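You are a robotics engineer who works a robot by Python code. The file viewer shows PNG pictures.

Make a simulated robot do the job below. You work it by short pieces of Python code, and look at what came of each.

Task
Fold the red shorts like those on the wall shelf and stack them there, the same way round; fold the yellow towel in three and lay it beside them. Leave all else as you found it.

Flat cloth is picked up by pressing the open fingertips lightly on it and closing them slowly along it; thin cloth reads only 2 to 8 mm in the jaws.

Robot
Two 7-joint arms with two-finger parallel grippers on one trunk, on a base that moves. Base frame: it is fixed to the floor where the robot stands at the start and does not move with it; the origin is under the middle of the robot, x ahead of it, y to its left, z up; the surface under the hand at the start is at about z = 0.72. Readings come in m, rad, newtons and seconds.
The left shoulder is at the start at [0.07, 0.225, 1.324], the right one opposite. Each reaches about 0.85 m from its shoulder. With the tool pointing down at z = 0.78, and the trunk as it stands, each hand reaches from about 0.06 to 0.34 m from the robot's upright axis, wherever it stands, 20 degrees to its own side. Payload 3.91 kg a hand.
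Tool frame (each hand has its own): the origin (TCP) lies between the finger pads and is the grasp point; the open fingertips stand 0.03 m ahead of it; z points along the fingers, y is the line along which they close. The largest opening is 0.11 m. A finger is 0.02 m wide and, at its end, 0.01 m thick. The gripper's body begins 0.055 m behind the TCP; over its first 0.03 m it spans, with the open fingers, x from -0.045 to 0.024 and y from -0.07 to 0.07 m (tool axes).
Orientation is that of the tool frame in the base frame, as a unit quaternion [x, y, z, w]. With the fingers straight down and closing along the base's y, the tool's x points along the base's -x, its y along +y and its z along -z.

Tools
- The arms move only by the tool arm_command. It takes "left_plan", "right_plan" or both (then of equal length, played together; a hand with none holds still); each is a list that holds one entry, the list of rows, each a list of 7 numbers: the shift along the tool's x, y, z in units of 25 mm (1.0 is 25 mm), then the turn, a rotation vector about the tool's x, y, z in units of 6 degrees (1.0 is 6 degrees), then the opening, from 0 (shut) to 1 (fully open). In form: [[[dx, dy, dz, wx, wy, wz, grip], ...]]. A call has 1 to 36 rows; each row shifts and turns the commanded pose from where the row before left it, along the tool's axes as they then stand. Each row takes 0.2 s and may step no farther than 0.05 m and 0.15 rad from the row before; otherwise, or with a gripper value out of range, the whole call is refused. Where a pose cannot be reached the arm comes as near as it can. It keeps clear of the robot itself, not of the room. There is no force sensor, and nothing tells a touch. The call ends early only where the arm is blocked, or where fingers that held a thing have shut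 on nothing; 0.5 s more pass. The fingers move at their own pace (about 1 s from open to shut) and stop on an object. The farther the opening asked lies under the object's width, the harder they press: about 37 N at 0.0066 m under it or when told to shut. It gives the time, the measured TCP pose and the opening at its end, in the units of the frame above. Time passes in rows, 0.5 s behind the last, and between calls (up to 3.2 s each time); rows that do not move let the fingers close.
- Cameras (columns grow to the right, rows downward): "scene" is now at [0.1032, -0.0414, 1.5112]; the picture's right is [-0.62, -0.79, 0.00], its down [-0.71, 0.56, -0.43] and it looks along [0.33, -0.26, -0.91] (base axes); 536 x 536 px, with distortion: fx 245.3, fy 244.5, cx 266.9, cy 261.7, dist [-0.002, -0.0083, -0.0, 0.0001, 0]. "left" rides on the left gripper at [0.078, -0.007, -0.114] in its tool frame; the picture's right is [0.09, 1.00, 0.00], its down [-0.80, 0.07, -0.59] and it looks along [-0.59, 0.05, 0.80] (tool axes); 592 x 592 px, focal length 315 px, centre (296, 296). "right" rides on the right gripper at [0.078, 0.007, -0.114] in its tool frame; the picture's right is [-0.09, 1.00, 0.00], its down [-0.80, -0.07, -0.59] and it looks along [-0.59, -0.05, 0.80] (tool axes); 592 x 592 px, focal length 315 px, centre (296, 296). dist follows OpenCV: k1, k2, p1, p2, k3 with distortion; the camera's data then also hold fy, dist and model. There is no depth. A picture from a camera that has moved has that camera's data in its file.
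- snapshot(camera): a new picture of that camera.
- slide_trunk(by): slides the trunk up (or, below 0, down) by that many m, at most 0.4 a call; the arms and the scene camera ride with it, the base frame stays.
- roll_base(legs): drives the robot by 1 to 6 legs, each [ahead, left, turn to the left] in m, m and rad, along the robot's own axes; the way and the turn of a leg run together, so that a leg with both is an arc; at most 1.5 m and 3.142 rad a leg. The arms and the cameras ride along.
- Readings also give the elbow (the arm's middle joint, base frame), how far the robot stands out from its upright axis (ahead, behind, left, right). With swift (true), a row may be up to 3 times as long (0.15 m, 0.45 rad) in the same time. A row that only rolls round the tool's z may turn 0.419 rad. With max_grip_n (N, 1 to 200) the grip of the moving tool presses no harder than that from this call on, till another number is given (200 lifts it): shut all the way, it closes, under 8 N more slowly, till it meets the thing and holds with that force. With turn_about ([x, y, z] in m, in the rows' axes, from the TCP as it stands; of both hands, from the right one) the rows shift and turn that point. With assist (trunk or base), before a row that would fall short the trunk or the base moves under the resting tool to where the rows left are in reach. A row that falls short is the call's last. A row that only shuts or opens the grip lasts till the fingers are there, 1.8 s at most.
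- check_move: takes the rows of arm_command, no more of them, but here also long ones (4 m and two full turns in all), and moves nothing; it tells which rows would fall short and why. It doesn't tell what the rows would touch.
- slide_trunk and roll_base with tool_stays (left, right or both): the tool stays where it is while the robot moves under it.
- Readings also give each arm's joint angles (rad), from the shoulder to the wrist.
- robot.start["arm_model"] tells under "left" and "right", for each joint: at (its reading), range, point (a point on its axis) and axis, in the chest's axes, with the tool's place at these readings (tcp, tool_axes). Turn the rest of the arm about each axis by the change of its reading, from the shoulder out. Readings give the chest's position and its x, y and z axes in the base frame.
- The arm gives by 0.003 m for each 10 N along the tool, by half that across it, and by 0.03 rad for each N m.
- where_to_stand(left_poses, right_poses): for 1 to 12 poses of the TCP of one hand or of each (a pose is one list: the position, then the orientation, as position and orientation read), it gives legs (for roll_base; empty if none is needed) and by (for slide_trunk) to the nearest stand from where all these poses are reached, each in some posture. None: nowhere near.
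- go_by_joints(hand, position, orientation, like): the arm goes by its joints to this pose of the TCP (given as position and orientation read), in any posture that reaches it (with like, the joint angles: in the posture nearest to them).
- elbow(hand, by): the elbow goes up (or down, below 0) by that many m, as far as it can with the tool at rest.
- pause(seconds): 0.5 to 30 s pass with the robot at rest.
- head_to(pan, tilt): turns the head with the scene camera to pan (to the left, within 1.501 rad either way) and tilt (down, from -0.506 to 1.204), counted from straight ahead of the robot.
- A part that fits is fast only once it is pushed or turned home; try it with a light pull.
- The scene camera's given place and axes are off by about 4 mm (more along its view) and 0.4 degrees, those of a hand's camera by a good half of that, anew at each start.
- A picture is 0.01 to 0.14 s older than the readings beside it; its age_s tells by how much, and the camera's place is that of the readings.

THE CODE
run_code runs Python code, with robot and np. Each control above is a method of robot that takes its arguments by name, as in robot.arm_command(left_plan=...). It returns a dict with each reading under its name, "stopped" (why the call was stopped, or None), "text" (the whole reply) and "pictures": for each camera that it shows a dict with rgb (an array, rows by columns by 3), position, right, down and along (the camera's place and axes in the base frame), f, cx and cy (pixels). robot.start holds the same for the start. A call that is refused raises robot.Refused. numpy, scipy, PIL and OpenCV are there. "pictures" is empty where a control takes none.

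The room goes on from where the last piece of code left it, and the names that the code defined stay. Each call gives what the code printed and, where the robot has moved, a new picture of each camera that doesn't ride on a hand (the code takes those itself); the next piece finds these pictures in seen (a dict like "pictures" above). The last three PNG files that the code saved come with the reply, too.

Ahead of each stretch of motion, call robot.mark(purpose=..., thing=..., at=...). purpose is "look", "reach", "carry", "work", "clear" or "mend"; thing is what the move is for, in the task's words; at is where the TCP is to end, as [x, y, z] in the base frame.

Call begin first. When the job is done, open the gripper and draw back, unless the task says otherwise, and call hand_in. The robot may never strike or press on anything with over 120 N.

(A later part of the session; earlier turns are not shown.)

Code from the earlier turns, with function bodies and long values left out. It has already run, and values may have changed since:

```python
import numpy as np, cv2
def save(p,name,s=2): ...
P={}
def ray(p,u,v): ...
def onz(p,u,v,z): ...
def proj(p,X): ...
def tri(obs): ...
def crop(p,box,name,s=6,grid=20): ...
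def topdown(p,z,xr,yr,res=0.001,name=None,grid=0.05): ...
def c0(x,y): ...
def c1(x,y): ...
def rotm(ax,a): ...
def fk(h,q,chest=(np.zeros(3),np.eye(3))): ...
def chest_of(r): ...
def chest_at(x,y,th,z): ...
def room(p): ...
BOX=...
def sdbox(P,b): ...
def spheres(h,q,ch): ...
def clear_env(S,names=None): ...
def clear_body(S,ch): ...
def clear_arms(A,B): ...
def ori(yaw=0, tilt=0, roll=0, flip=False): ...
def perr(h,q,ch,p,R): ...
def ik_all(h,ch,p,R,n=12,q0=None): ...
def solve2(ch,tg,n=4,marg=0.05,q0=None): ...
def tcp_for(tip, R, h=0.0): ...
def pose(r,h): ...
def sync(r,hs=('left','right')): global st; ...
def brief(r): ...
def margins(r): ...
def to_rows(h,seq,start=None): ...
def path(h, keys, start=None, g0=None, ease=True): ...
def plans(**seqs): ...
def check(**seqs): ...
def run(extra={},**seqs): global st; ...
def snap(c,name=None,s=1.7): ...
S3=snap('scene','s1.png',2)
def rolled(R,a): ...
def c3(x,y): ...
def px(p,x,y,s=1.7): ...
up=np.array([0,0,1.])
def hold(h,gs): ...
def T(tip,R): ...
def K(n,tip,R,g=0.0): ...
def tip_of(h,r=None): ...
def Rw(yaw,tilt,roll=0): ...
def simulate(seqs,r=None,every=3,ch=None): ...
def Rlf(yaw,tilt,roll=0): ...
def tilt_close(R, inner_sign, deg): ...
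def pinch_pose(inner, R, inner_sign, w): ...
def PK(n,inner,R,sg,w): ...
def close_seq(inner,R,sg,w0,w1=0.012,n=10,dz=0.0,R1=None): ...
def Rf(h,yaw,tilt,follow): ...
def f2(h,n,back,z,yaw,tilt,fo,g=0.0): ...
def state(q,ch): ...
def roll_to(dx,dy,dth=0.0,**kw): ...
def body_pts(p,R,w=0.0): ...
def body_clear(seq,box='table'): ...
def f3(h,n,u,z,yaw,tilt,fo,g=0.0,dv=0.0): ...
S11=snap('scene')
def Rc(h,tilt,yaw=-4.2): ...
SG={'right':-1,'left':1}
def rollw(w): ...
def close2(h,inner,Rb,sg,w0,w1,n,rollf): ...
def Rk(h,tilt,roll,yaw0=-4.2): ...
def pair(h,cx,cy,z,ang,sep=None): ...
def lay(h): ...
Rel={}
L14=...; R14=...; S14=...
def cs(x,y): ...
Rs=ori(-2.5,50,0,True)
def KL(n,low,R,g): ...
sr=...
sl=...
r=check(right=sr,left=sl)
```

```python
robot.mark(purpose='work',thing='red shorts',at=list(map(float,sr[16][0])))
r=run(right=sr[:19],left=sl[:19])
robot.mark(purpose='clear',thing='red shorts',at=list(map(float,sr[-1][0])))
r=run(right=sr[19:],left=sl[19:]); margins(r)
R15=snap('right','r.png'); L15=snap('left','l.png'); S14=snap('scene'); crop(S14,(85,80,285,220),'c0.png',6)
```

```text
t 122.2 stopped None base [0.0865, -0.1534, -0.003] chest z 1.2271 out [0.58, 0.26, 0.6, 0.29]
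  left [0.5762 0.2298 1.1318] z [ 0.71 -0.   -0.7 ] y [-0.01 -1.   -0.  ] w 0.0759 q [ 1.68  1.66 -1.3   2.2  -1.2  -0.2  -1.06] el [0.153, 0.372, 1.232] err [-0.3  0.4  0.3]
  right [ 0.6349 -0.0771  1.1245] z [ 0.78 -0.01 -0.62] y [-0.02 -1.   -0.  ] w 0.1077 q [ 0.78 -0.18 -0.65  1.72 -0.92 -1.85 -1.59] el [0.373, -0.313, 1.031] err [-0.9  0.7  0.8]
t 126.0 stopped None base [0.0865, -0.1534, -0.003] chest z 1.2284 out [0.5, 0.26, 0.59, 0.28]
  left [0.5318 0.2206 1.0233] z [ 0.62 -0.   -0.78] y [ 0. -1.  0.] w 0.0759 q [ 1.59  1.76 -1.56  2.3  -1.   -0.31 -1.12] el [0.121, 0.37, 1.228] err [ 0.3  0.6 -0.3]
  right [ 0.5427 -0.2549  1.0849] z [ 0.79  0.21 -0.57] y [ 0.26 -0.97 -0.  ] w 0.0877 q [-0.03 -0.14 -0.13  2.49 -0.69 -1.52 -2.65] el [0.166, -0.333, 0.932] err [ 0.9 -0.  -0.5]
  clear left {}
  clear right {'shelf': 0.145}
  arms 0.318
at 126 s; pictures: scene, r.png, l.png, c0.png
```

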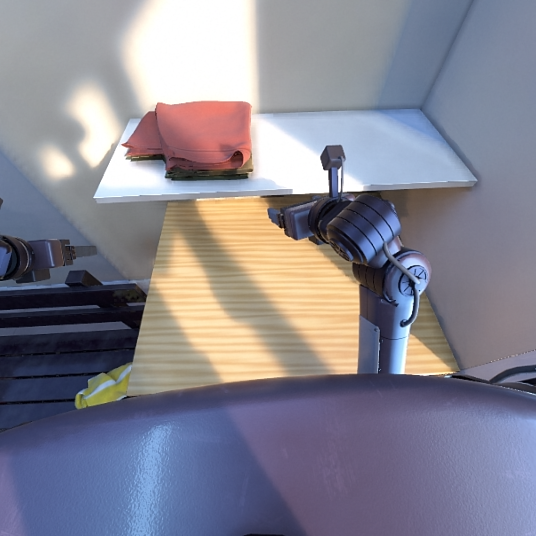

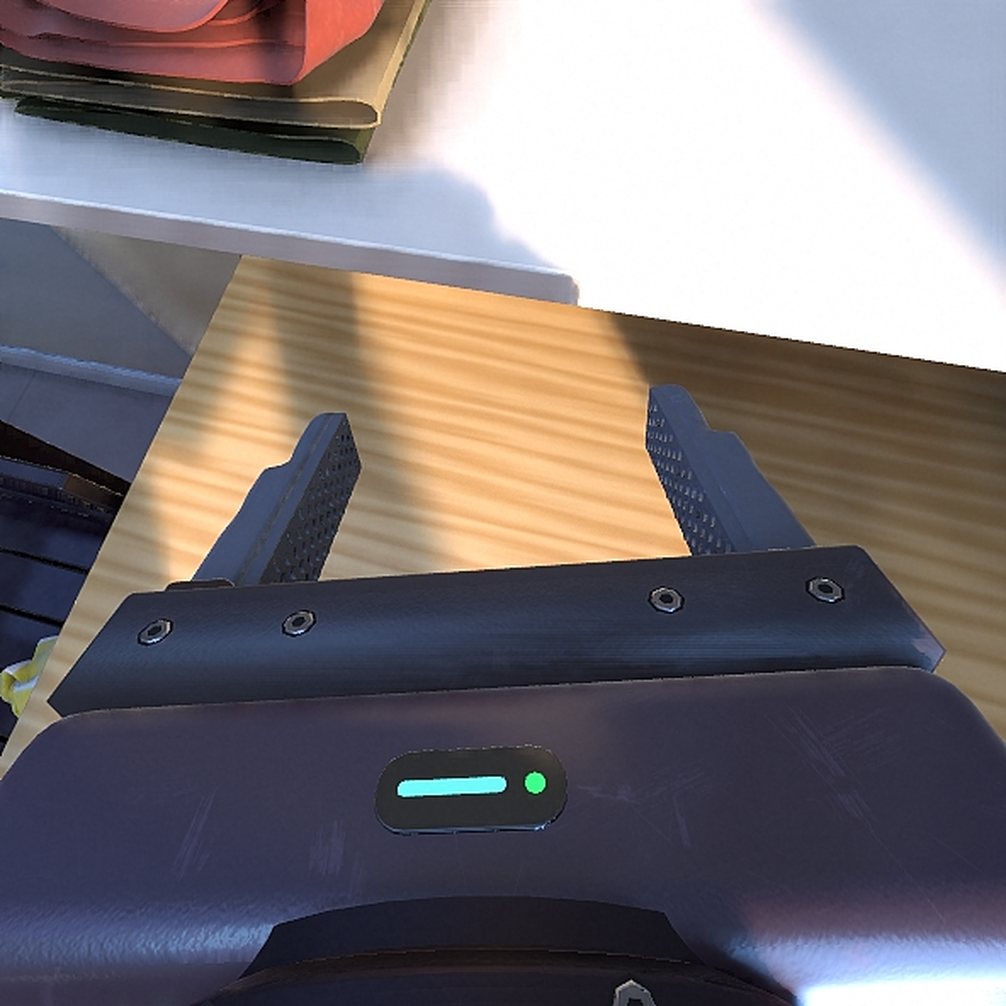

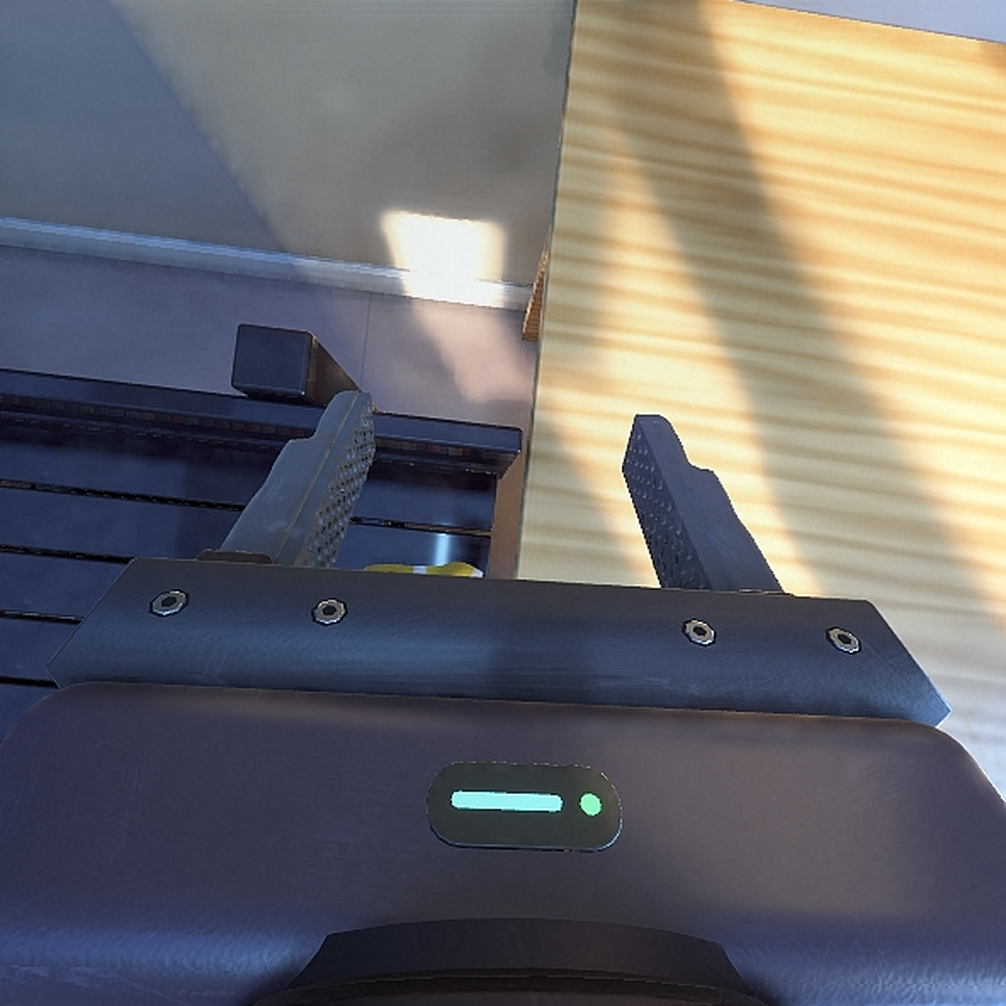

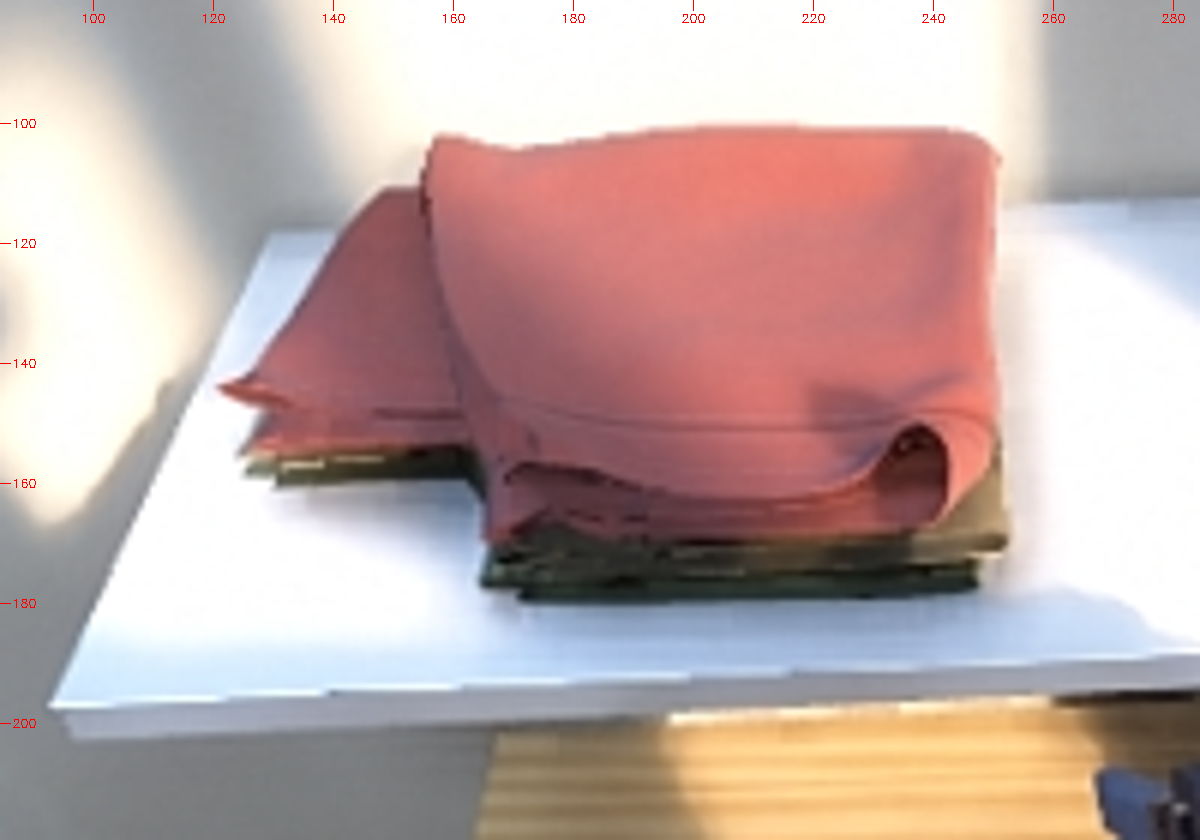

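```python
robot.mark(purpose='reach',thing='yellow towel',at=[0.27,0.43,1.02])
r=robot.roll_base(legs=[[-0.13,0.06,0.0],[-0.13,0.15,0.0]]); sync(r); brief(r)
r=robot.head_to(pan=0.4,tilt=1.05)
L16=snap('left','l.png'); S16=snap('scene','s1.png',2); R16=snap('right')
```

```text
t 129.7 stopped None base [-0.1701, 0.0577, -0.007] chest z 1.2274 out [0.5, 0.26, 0.59, 0.28]
  left [0.2764 0.4296 1.0234] z [ 0.62  0.   -0.79] y [ 0. -1.  0.] w 0.0759 q [ 1.59  1.76 -1.55  2.3  -1.01 -0.31 -1.12] el [-0.134, 0.579, 1.227] err [0. 0. 0.]
  right [ 0.286  -0.0457  1.0855] z [ 0.79  0.21 -0.57] y [ 0.26 -0.97  0.  ] w 0.0877 q [-0.03 -0.11 -0.15  2.5  -0.62 -1.52 -2.68] el [-0.09, -0.134, 0.929] err [0. 0. 0.]
at 131 s; pictures: scene, l.png, s1.png
```

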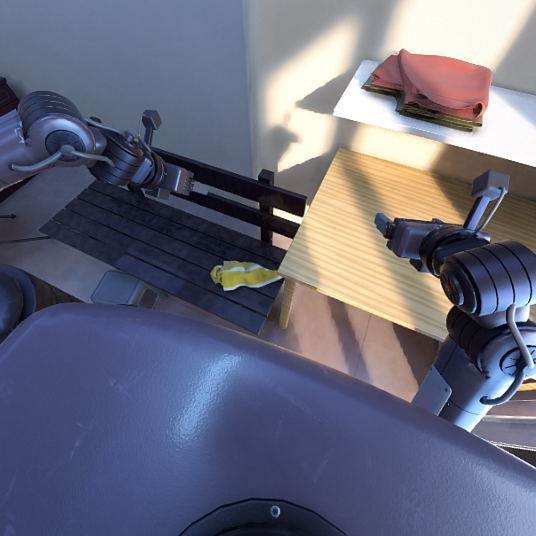

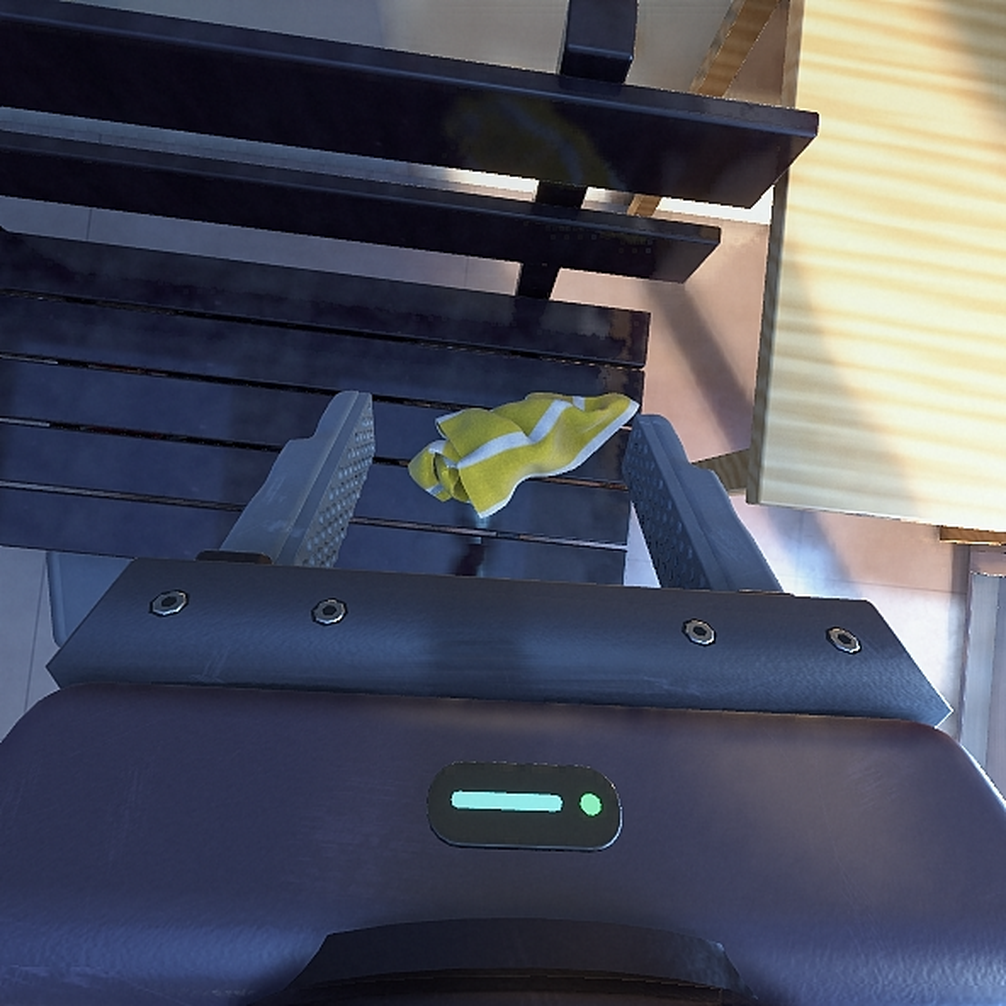

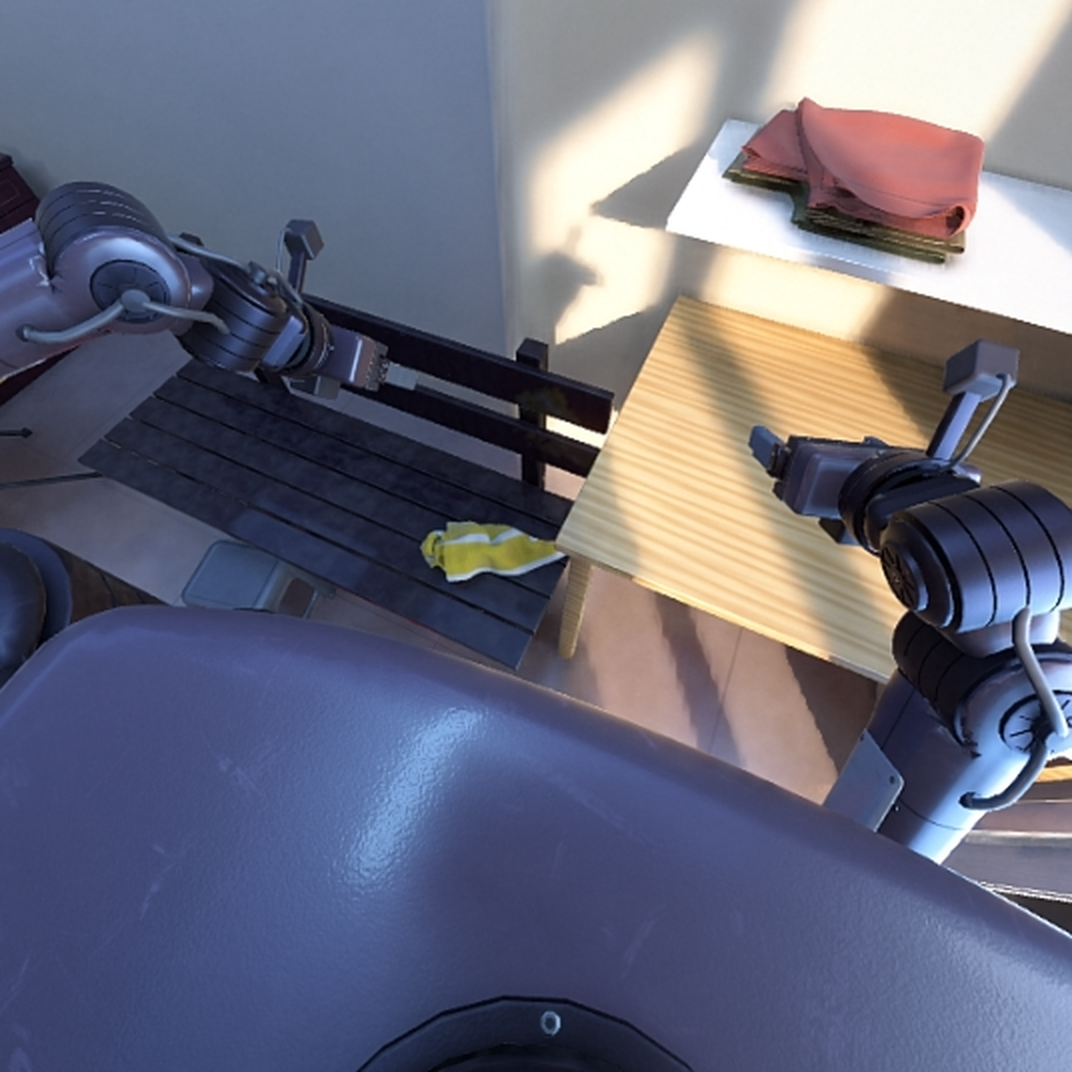

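```python
crop(L16,(230,215,390,320),'c0.png',7)
print('cornerA',tri([px(L16,482,517),(P['left'],1142/2,146/2),(S3,137,383.5),(S11,119,334),(S16,448/2,581/2)]))
print('cornerB',tri([px(L16,639,404),(S11,170,301.5)]))
print('seat gap end',tri([px(L16,627,548),(S11,175,337.5)]),tri([px(L16,628,487),(S11,177.5,317)]))
print('back top',tri([px(L16,819,113),(S16,613/2,395/2)]))
crop(S16,(350,40,510,140),'c1.png',7)
```

```text
cornerA (array([0.2681, 0.4246, 0.4171]), [0.0018998607627341575, 0.00273650162965704, 0.0021168188074182953, 0.0008752286232454473, 0.0039219675967018435])
cornerB (array([0.4179, 0.2254, 0.423 ]), [0.0259021598316185, 0.025902159831618452])
seat gap end (array([0.2403, 0.2072, 0.3822]), [0.0017418688649119673, 0.0017418688649118673]) (array([0.332 , 0.2083, 0.3747]), [0.0031207820541927964, 0.0031207820541926984])
back top (array([0.5894, 0.1957, 0.7741]), [0.0032648473328703823, 0.003264847332870415])
at 131 s; pictures: c0.png, c1.png
```

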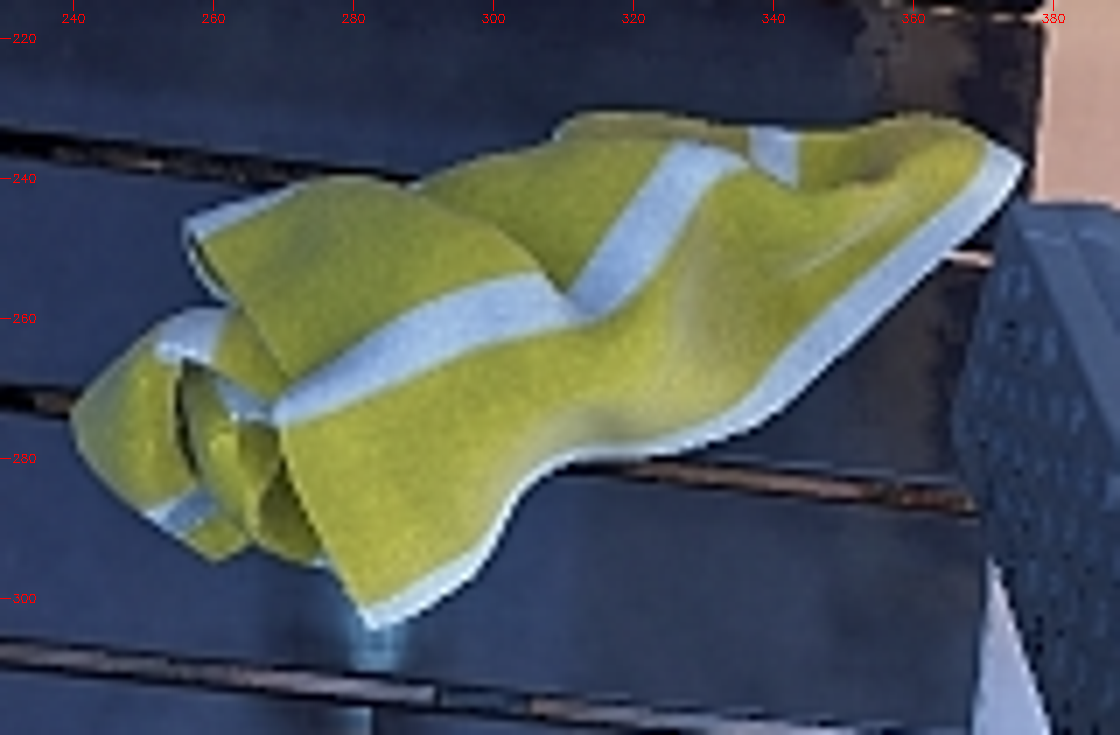

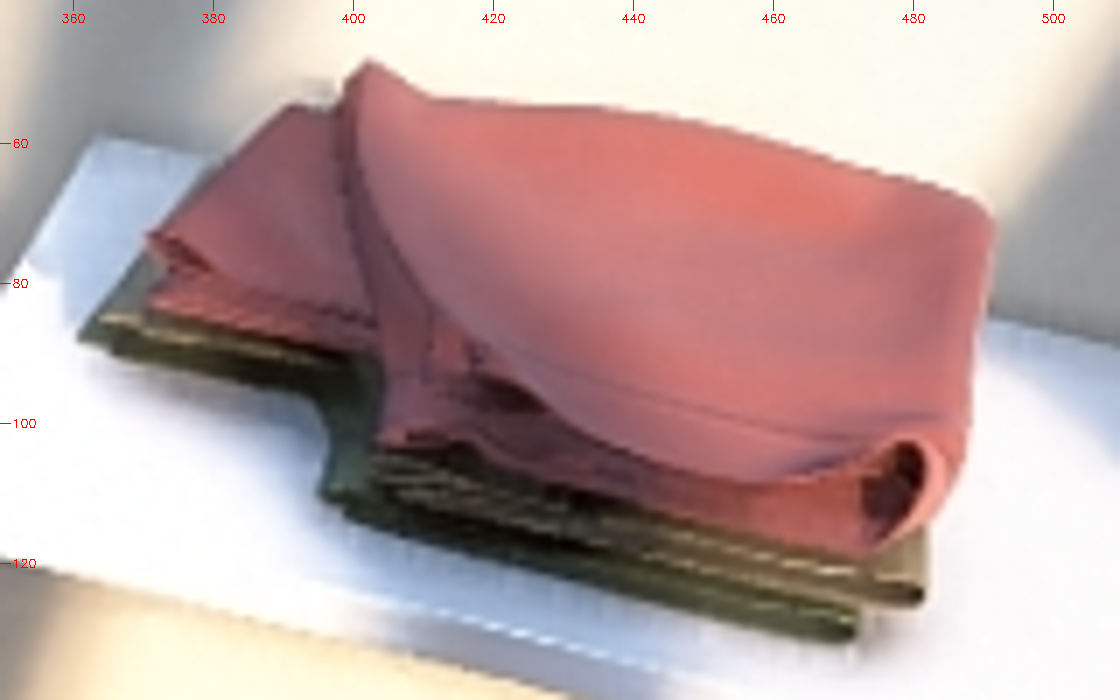

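```python
BOX['bench']=([0.145,0.205,0.0],[0.58,1.5,0.38]); BOX['benchback']=([0.55,0.205,0.45],[0.66,1.5,0.79])
BOX['stool']=([-0.2,0.5,0],[0.15,1.3,0.3]); BOX['stack']=([0.68,-0.16,1.04],[0.97,0.16,1.12])
robot.mark(purpose='reach',thing='yellow towel',at=[0.21,0.44,0.52])
r=robot.slide_trunk(by=-0.16); sync(r); brief(r)
RA=rolled(ori(-16,44,0,True),88); print(RA)
sl=path('left',[K(10,(0.245,0.44,0.69),rolled(ori(-8,40,0,True),45),0.65),K(20,(0.235,0.44,0.50),RA,0.55)])
q=simulate(dict(left=sl),every=4); print(q['left']); r=check(left=sl+path('left',[K(5,(0.29,0.42,0.41),RA,0.55)],start=sl[-1][:2]))
```

```text
t 133.5 stopped None base [-0.1701, 0.0577, -0.007] chest z 1.0676 out [0.5, 0.26, 0.59, 0.28]
  left [0.2762 0.4292 0.8639] z [ 0.62 -0.   -0.79] y [-0. -1. -0.] w 0.0759 q [ 1.59  1.76 -1.55  2.3  -1.01 -0.31 -1.12] el [-0.134, 0.579, 1.067] err [0. 0. 0.]
  right [ 0.286  -0.0462  0.9266] z [ 0.79  0.21 -0.57] y [ 0.26 -0.97 -0.  ] w 0.0877 q [-0.03 -0.11 -0.15  2.5  -0.61 -1.52 -2.69] el [-0.089, -0.133, 0.77] err [0. 0. 0.]
[[-0.2513 -0.7007  0.6677]
 [-0.9676  0.1646 -0.1915]
 [ 0.0242 -0.6942 -0.7193]]
4 l e0.000 {} arms 0.318
8 l e0.000 {} arms 0.318
12 l e0.000 {} arms 0.318
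16 l e0.009 {} arms 0.318
20 l e0.023 {} arms 0.318
[ 1.0842  1.1011 -2.5656  1.4762  0.6412 -0.1569 -3.002 ]
left hand would fall short: row 16, 17, 18, 19, 20 (row 16: joint 3, 7 at its end (1 is at the shoulder); short by 0.018 m and 0.087 rad; another posture of the arm reaches the last pose; with assist the robot looks for a place from which the rows are in reach)
at 133 s; pictures: scene
```

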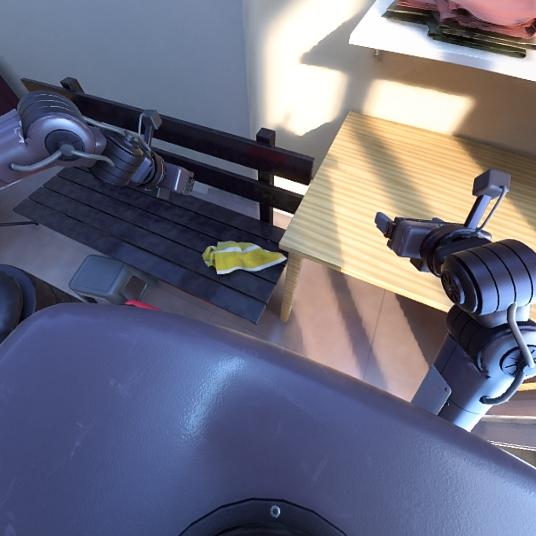

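```python
for yaw,tl,ro in[(-16,44,70),(-10,44,75),(-25,42,62),(0,42,82)]:
    RA=rolled(ori(yaw,tl,0,True),ro); print(yaw,tl,ro,RA[:,1])
    sl=path('left',[K(10,(0.245,0.44,0.69),rolled(ori(yaw/2,40,0,True),ro*0.4),0.65),K(20,(0.235,0.44,0.50),RA,0.55)])
    full=sl+path('left',[K(5,(0.29,0.42,0.41),RA,0.55)],start=sl[-1][:2])
    q=simulate(dict(left=full),every=50); print(q['left']); r=check(left=full)
```

```text
-16 44 70 [-0.744  -0.1425 -0.6528]
25 l e0.000 {'bench': 0.045} arms 0.318
[ 0.7322  0.842  -2.2008  1.0552  0.5466 -0.1127 -2.7022]
every row is in reach
-10 44 75 [-0.7292 -0.1342 -0.671 ]
25 l e0.000 {'bench': 0.045} arms 0.318
[ 0.7404  0.8371 -2.2066  1.0981  0.537  -0.2256 -2.7301]
every row is in reach
-25 42 62 [-0.7931 -0.1482 -0.5908]
25 l e0.000 {'bench': 0.05} arms 0.318
[ 0.7439  0.8558 -2.1772  1.0124  0.4887  0.0554 -2.6634]
every row is in reach
0 42 82 [-0.7359 -0.1392 -0.6626]
25 l e0.000 {'bench': 0.049} arms 0.318
[ 0.7736  0.8338 -2.1962  1.1778  0.4448 -0.3975 -2.7367]
every row is in reach
at 133 s; pictures: scene
```

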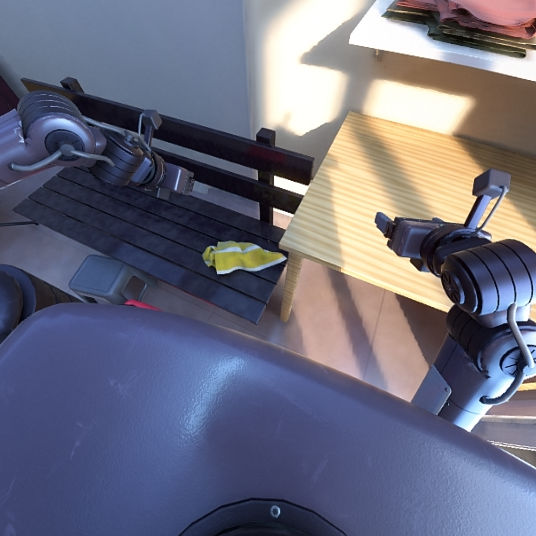

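```python
RA=rolled(ori(-14,46,0,True),73)
sl=path('left',[K(9,(0.245,0.44,0.68),rolled(ori(-7,40,0,True),30),0.65),K(18,(0.235,0.438,0.485),RA,0.5)])
r=check(left=sl)
if 'every row is in reach' in r['text']:
    robot.mark(purpose='reach',thing='yellow towel',at=list(map(float,sl[-1][0])))
    r=run(left=sl); margins(r)
    L17=snap('left','l.png'); S17=snap('scene'); crop(S17,(170,215,300,310),'c0.png',8)
```

```text
every row is in reach
t 138.0 stopped None base [-0.1701, 0.0577, -0.007] chest z 1.0675 out [0.5, 0.26, 0.56, 0.28]
  left [0.2152 0.4443 0.5053] z [ 0.7  -0.17 -0.69] y [-0.71 -0.13 -0.69] w 0.0559 q [ 0.79  1.17 -2.2   1.49  0.63 -0.17 -2.96] el [-0.012, 0.55, 0.967] err [ 1.1  1.1 -0.5]
  right [ 0.2862 -0.046   0.9257] z [ 0.79  0.21 -0.57] y [ 0.26 -0.97  0.  ] w 0.0877 q [-0.03 -0.11 -0.15  2.5  -0.61 -1.52 -2.68] el [-0.0891, -0.134, 0.769] err [ 0.2  0.2 -0.9]
  clear left {'bench': 0.121}
  clear right {}
  arms 0.318
at 138 s; pictures: scene, l.png, c0.png
```

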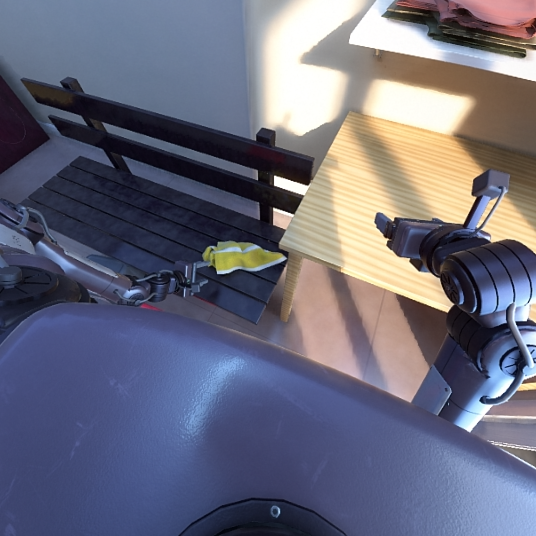

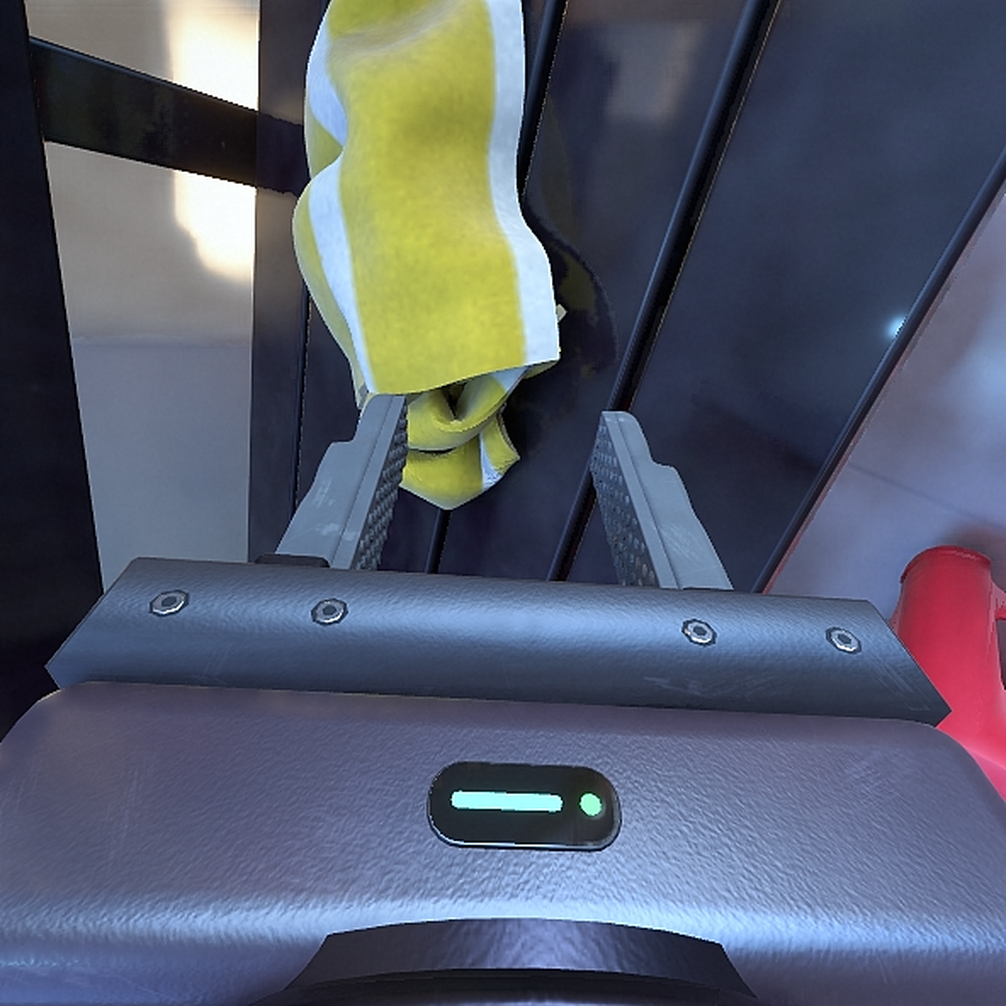

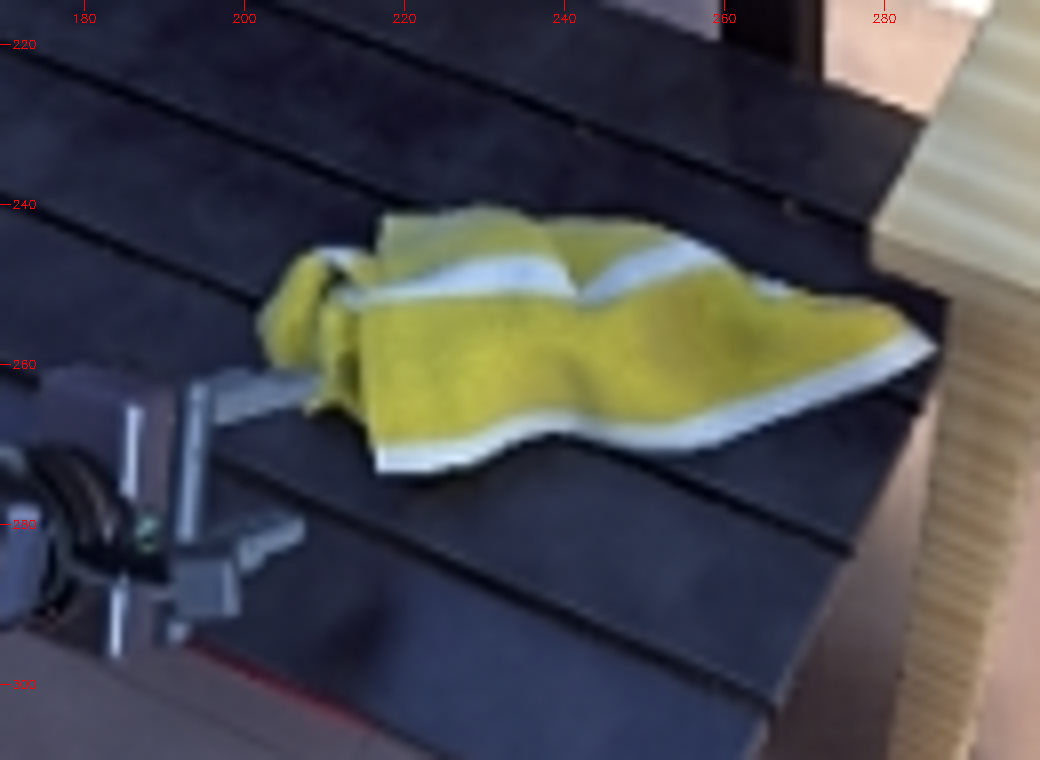

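```python
def cl(x,y): return (L16,230+x/7-.5,215+y/7-.5)
A_=tri([px(L17,559,358),cl(372,628),(P['left'],1142/2,146/2)]); print('A',A_)
print('stripe end',tri([px(L17,374,393),cl(283,427)]))
print('hem inner',tri([px(L17,525,365),cl(361,605)]))
print('hem dip',tri([px(L17,521,205),cl(570,460)]))
print('lower tip',onz(*px(L17,564,313),0.385),onz(*px(L17,564,313),0.395), 'lower white',tri([px(L17,512,385),cl(322,565)]))
print('B',tri([px(L16,639,404),(S17,170+935/8-.5,215+346/8-.5)]))
print('seat',[onz(*px(L17,u,v),z) for u,v in[(680,250),(570,540)] for z in(0.378,)],[onz(*px(L16,u,v),0.378) for u,v in[(627,548),(400,525)]])
crop(L17,(220,130,380,310),'c0.png',6)
```

```text
A (array([0.2696, 0.4262, 0.4188]), [0.0004867740521396329, 0.0005521347944746589, 0.0004795836212666533])
stripe end (array([0.3301, 0.4594, 0.4644]), [0.0006433386960078465, 0.0006433386960078892])
hem inner (array([0.2762, 0.4308, 0.4321]), [0.0005938203312611725, 0.0005938203312611817])
hem dip (array([0.3323, 0.3665, 0.3922]), [0.006039749988674425, 0.006039749988674388])
lower tip [0.2973 0.4131 0.385 ] [0.2901 0.412  0.395 ] lower white (array([0.2889, 0.4442, 0.4217]), [0.0001667148300211258, 0.00016671483002131442])
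B (array([0.4504, 0.206 , 0.3927]), [3.758967935524927e-05, 3.7589679355274864e-05])
seat [array([0.253 , 0.3768, 0.378 ]), array([0.2616, 0.5231, 0.378 ])] [array([0.2387, 0.2068, 0.378 ]), array([0.2506, 0.5413, 0.378 ])]
at 138 s; pictures: c0.png
```

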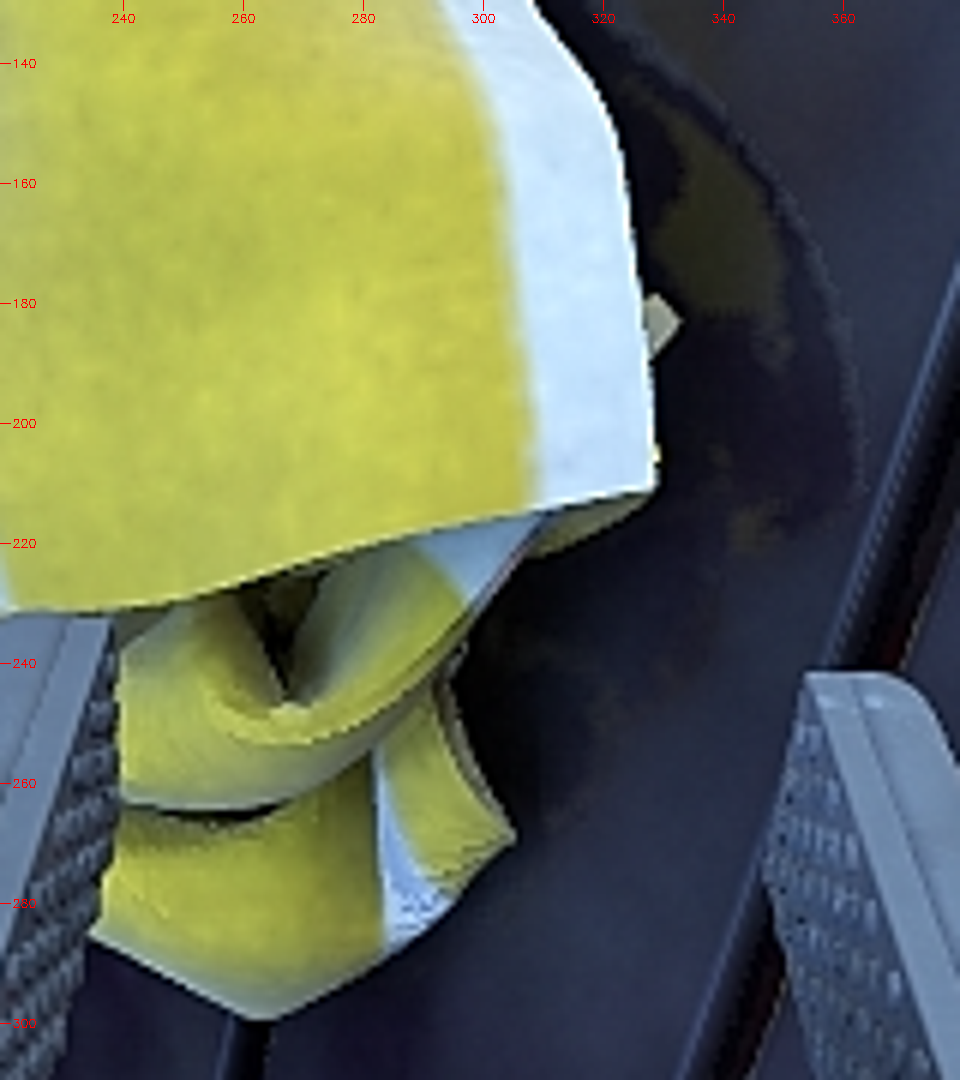

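```python
RA=rolled(ori(-14,59,0,True),70); print(RA)
cA=np.array([0.290,0.417,0.4235])
sl=path('left',[K(6,cA-RA[:,2]*0.045+up*0.004,RA,0.51),K(11,cA,RA,0.51)])
print(body_clear(sl,'bench')); q=simulate(dict(left=sl),every=4); print(q['left']); r=check(left=sl)
if 'every row is in reach' in r['text']:
    robot.mark(purpose='reach',thing='yellow towel',at=list(map(float,sl[-1][0])))
    r=run(left=sl); margins(r)
    L17=snap('left','l.png')
```

```text
[[-0.0564 -0.5523  0.8317]
 [-0.9544 -0.2148 -0.2074]
 [ 0.2932 -0.8055 -0.515 ]]
[0.072, 0.067, 0.06, 0.052, 0.044, 0.036, 0.029, 0.022, 0.017, 0.013, 0.01]
4 l e0.000 {} arms 0.318
8 l e0.000 {'bench': 0.041} arms 0.318
11 l e0.000 {'bench': 0.028} arms 0.318
[ 0.4942  0.7494 -2.069   0.8416  0.8924 -0.0927 -2.7156]
every row is in reach
t 140.7 stopped None base [-0.1705, 0.0577, -0.007] chest z 1.0678 out [0.5, 0.26, 0.5, 0.28]
  left [0.2564 0.4266 0.4434] z [ 0.82 -0.21 -0.53] y [-0.57 -0.22 -0.79] w 0.0548 q [ 0.5   0.79 -2.08  0.9   0.88 -0.09 -2.72] el [0.002, 0.48, 0.867] err [-8.6  3.4  4.4]
  right [ 0.2846 -0.0466  0.9258] z [ 0.79  0.21 -0.57] y [ 0.26 -0.97  0.  ] w 0.0877 q [-0.03 -0.1  -0.16  2.49 -0.61 -1.52 -2.68] el [-0.089, -0.136, 0.769] err [-1.4 -0.4 -0.8]
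  clear left {'bench': 0.034, 'stool': 0.122}
  clear right {}
  arms 0.318
at 141 s; pictures: scene, l.png
```

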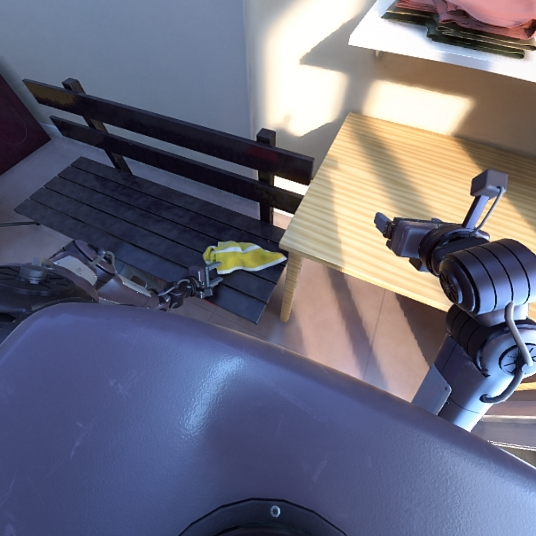

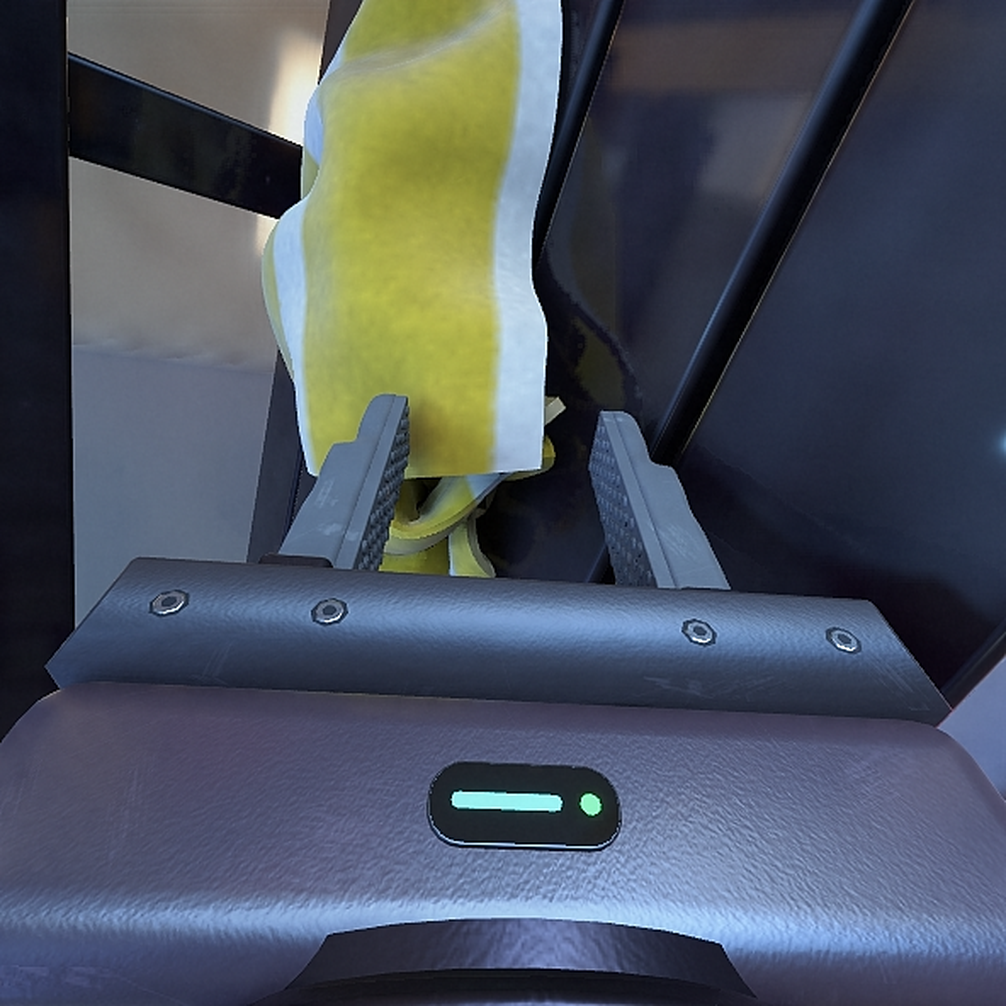

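```python
BOX['bench']=([0.145,0.205,0.0],[0.58,1.5,0.394])
RA2=rolled(ori(-14,52,0,True),70)
sl=path('left',[K(2,(0.287,0.418,0.4295),RA2,0.5),K(8,(0.296,0.418,0.434),RA2,0.08)],ease=False); sl+= [(sl[-1][0],sl[-1][1],0.0)]
print(body_clear(sl,'bench'))
robot.mark(purpose='work',thing='yellow towel',at=list(map(float,sl[-1][0])))
r=run(left=sl); L17=snap('left','l.png')
```

```text
[0.001, 0.005, 0.009, 0.013, 0.017, 0.02, 0.024, 0.027, 0.028]
t 147.6 stopped None base [-0.1701, 0.0577, -0.007] chest z 1.0675 out [0.5, 0.26, 0.52, 0.28]
  left [0.2741 0.4248 0.452 ] z [ 0.76 -0.19 -0.62] y [-0.65 -0.19 -0.74] w 0.0076 q [ 0.64  0.88 -2.1   1.08  0.7  -0.12 -2.77] el [0.017, 0.499, 0.897] err [ 1.   1.1 -0.5]
  right [ 0.2862 -0.046   0.9257] z [ 0.79  0.21 -0.57] y [ 0.26 -0.97  0.  ] w 0.0877 q [-0.03 -0.11 -0.16  2.5  -0.61 -1.52 -2.68] el [-0.089, -0.135, 0.769] err [ 0.2  0.2 -0.9]
at 148 s; pictures: scene, l.png
```

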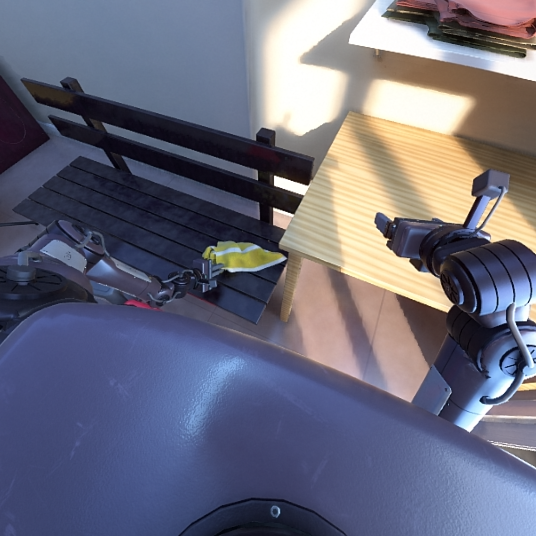

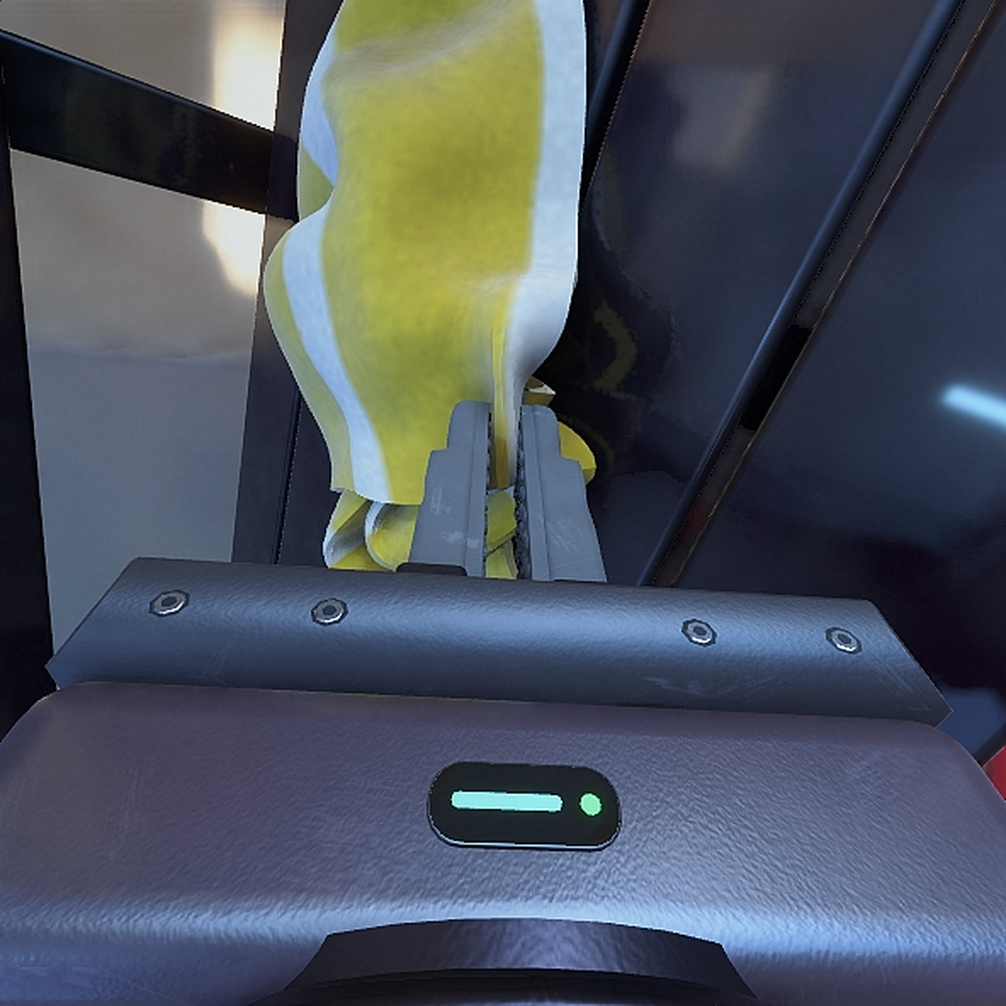

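```python
robot.mark(purpose='carry',thing='yellow towel',at=[0.23,0.30,1.16])
r=robot.slide_trunk(by=0.2); sync(r); brief(r)
RL=ori(-66,55,0,True)
sl=path('left',[K(9,(0.29,0.40,0.85),rolled(ori(-32,52,0,True),42),0),K(21,(0.245,0.29,1.14),RL,0)])
RRr=ori(66,66,0,True)
sr=path('right',[K(10,(0.28,-0.03,1.02),ori(40,60,0,True),0.7),K(21,(0.22,0.02,0.92),RRr,0.6)])
q=simulate(dict(left=sl,right=sr),every=5); print(q); r=check(left=sl,right=sr)
if 'every row is in reach' in r['text']:
    r=run(left=sl,right=sr); margins(r)
L18=snap('left','l.png'); R18=snap('right','r.png'); S18=snap('scene','s1.png',2)
```

```text
t 150.6 stopped None base [-0.1701, 0.0577, -0.007] chest z 1.2679 out [0.5, 0.26, 0.52, 0.28]
  left [0.2744 0.4248 0.6513] z [ 0.76 -0.19 -0.62] y [-0.65 -0.19 -0.74] w 0.0076 q [ 0.65  0.87 -2.13  1.07  0.71 -0.13 -2.75] el [0.02, 0.497, 1.097] err [0. 0. 0.]
  right [ 0.2867 -0.0455  1.1247] z [ 0.79  0.21 -0.57] y [ 0.26 -0.97 -0.  ] w 0.0877 q [-0.03 -0.11 -0.15  2.5  -0.62 -1.52 -2.67] el [-0.09, -0.135, 0.97] err [0. 0. 0.]
5 l e0.000 {} r e0.007 {} arms 0.291
10 l e0.000 {} r e0.000 {} arms 0.326
15 l e0.000 {} r e0.000 {} arms 0.326
20 l e0.000 {} r e0.000 {} arms 0.326
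21 l e0.000 {} r e0.000 {} arms 0.326
{'left': array([ 1.5568,  1.7938, -1.3751,  2.2401, -0.8307,  0.6353, -1.9255]), 'right': array([-0.2836,  0.0715,  0.191 ,  2.0468, -1.4017, -0.3407, -2.8928])}
right hand would fall short: row 3, 4, 5, 6, 7, 8, 9, 10, 11, 12, 13, 14, 15, 16, 17, 18, 19, 20, 21 (row 3: the arm would meet the robot's body; short by 0.007 m and 0.035 rad; another posture of the arm reaches the last pose; with assist the robot looks for a place from which the rows are in reach)
at 152 s; pictures: scene, l.png, r.png, s1.png
```

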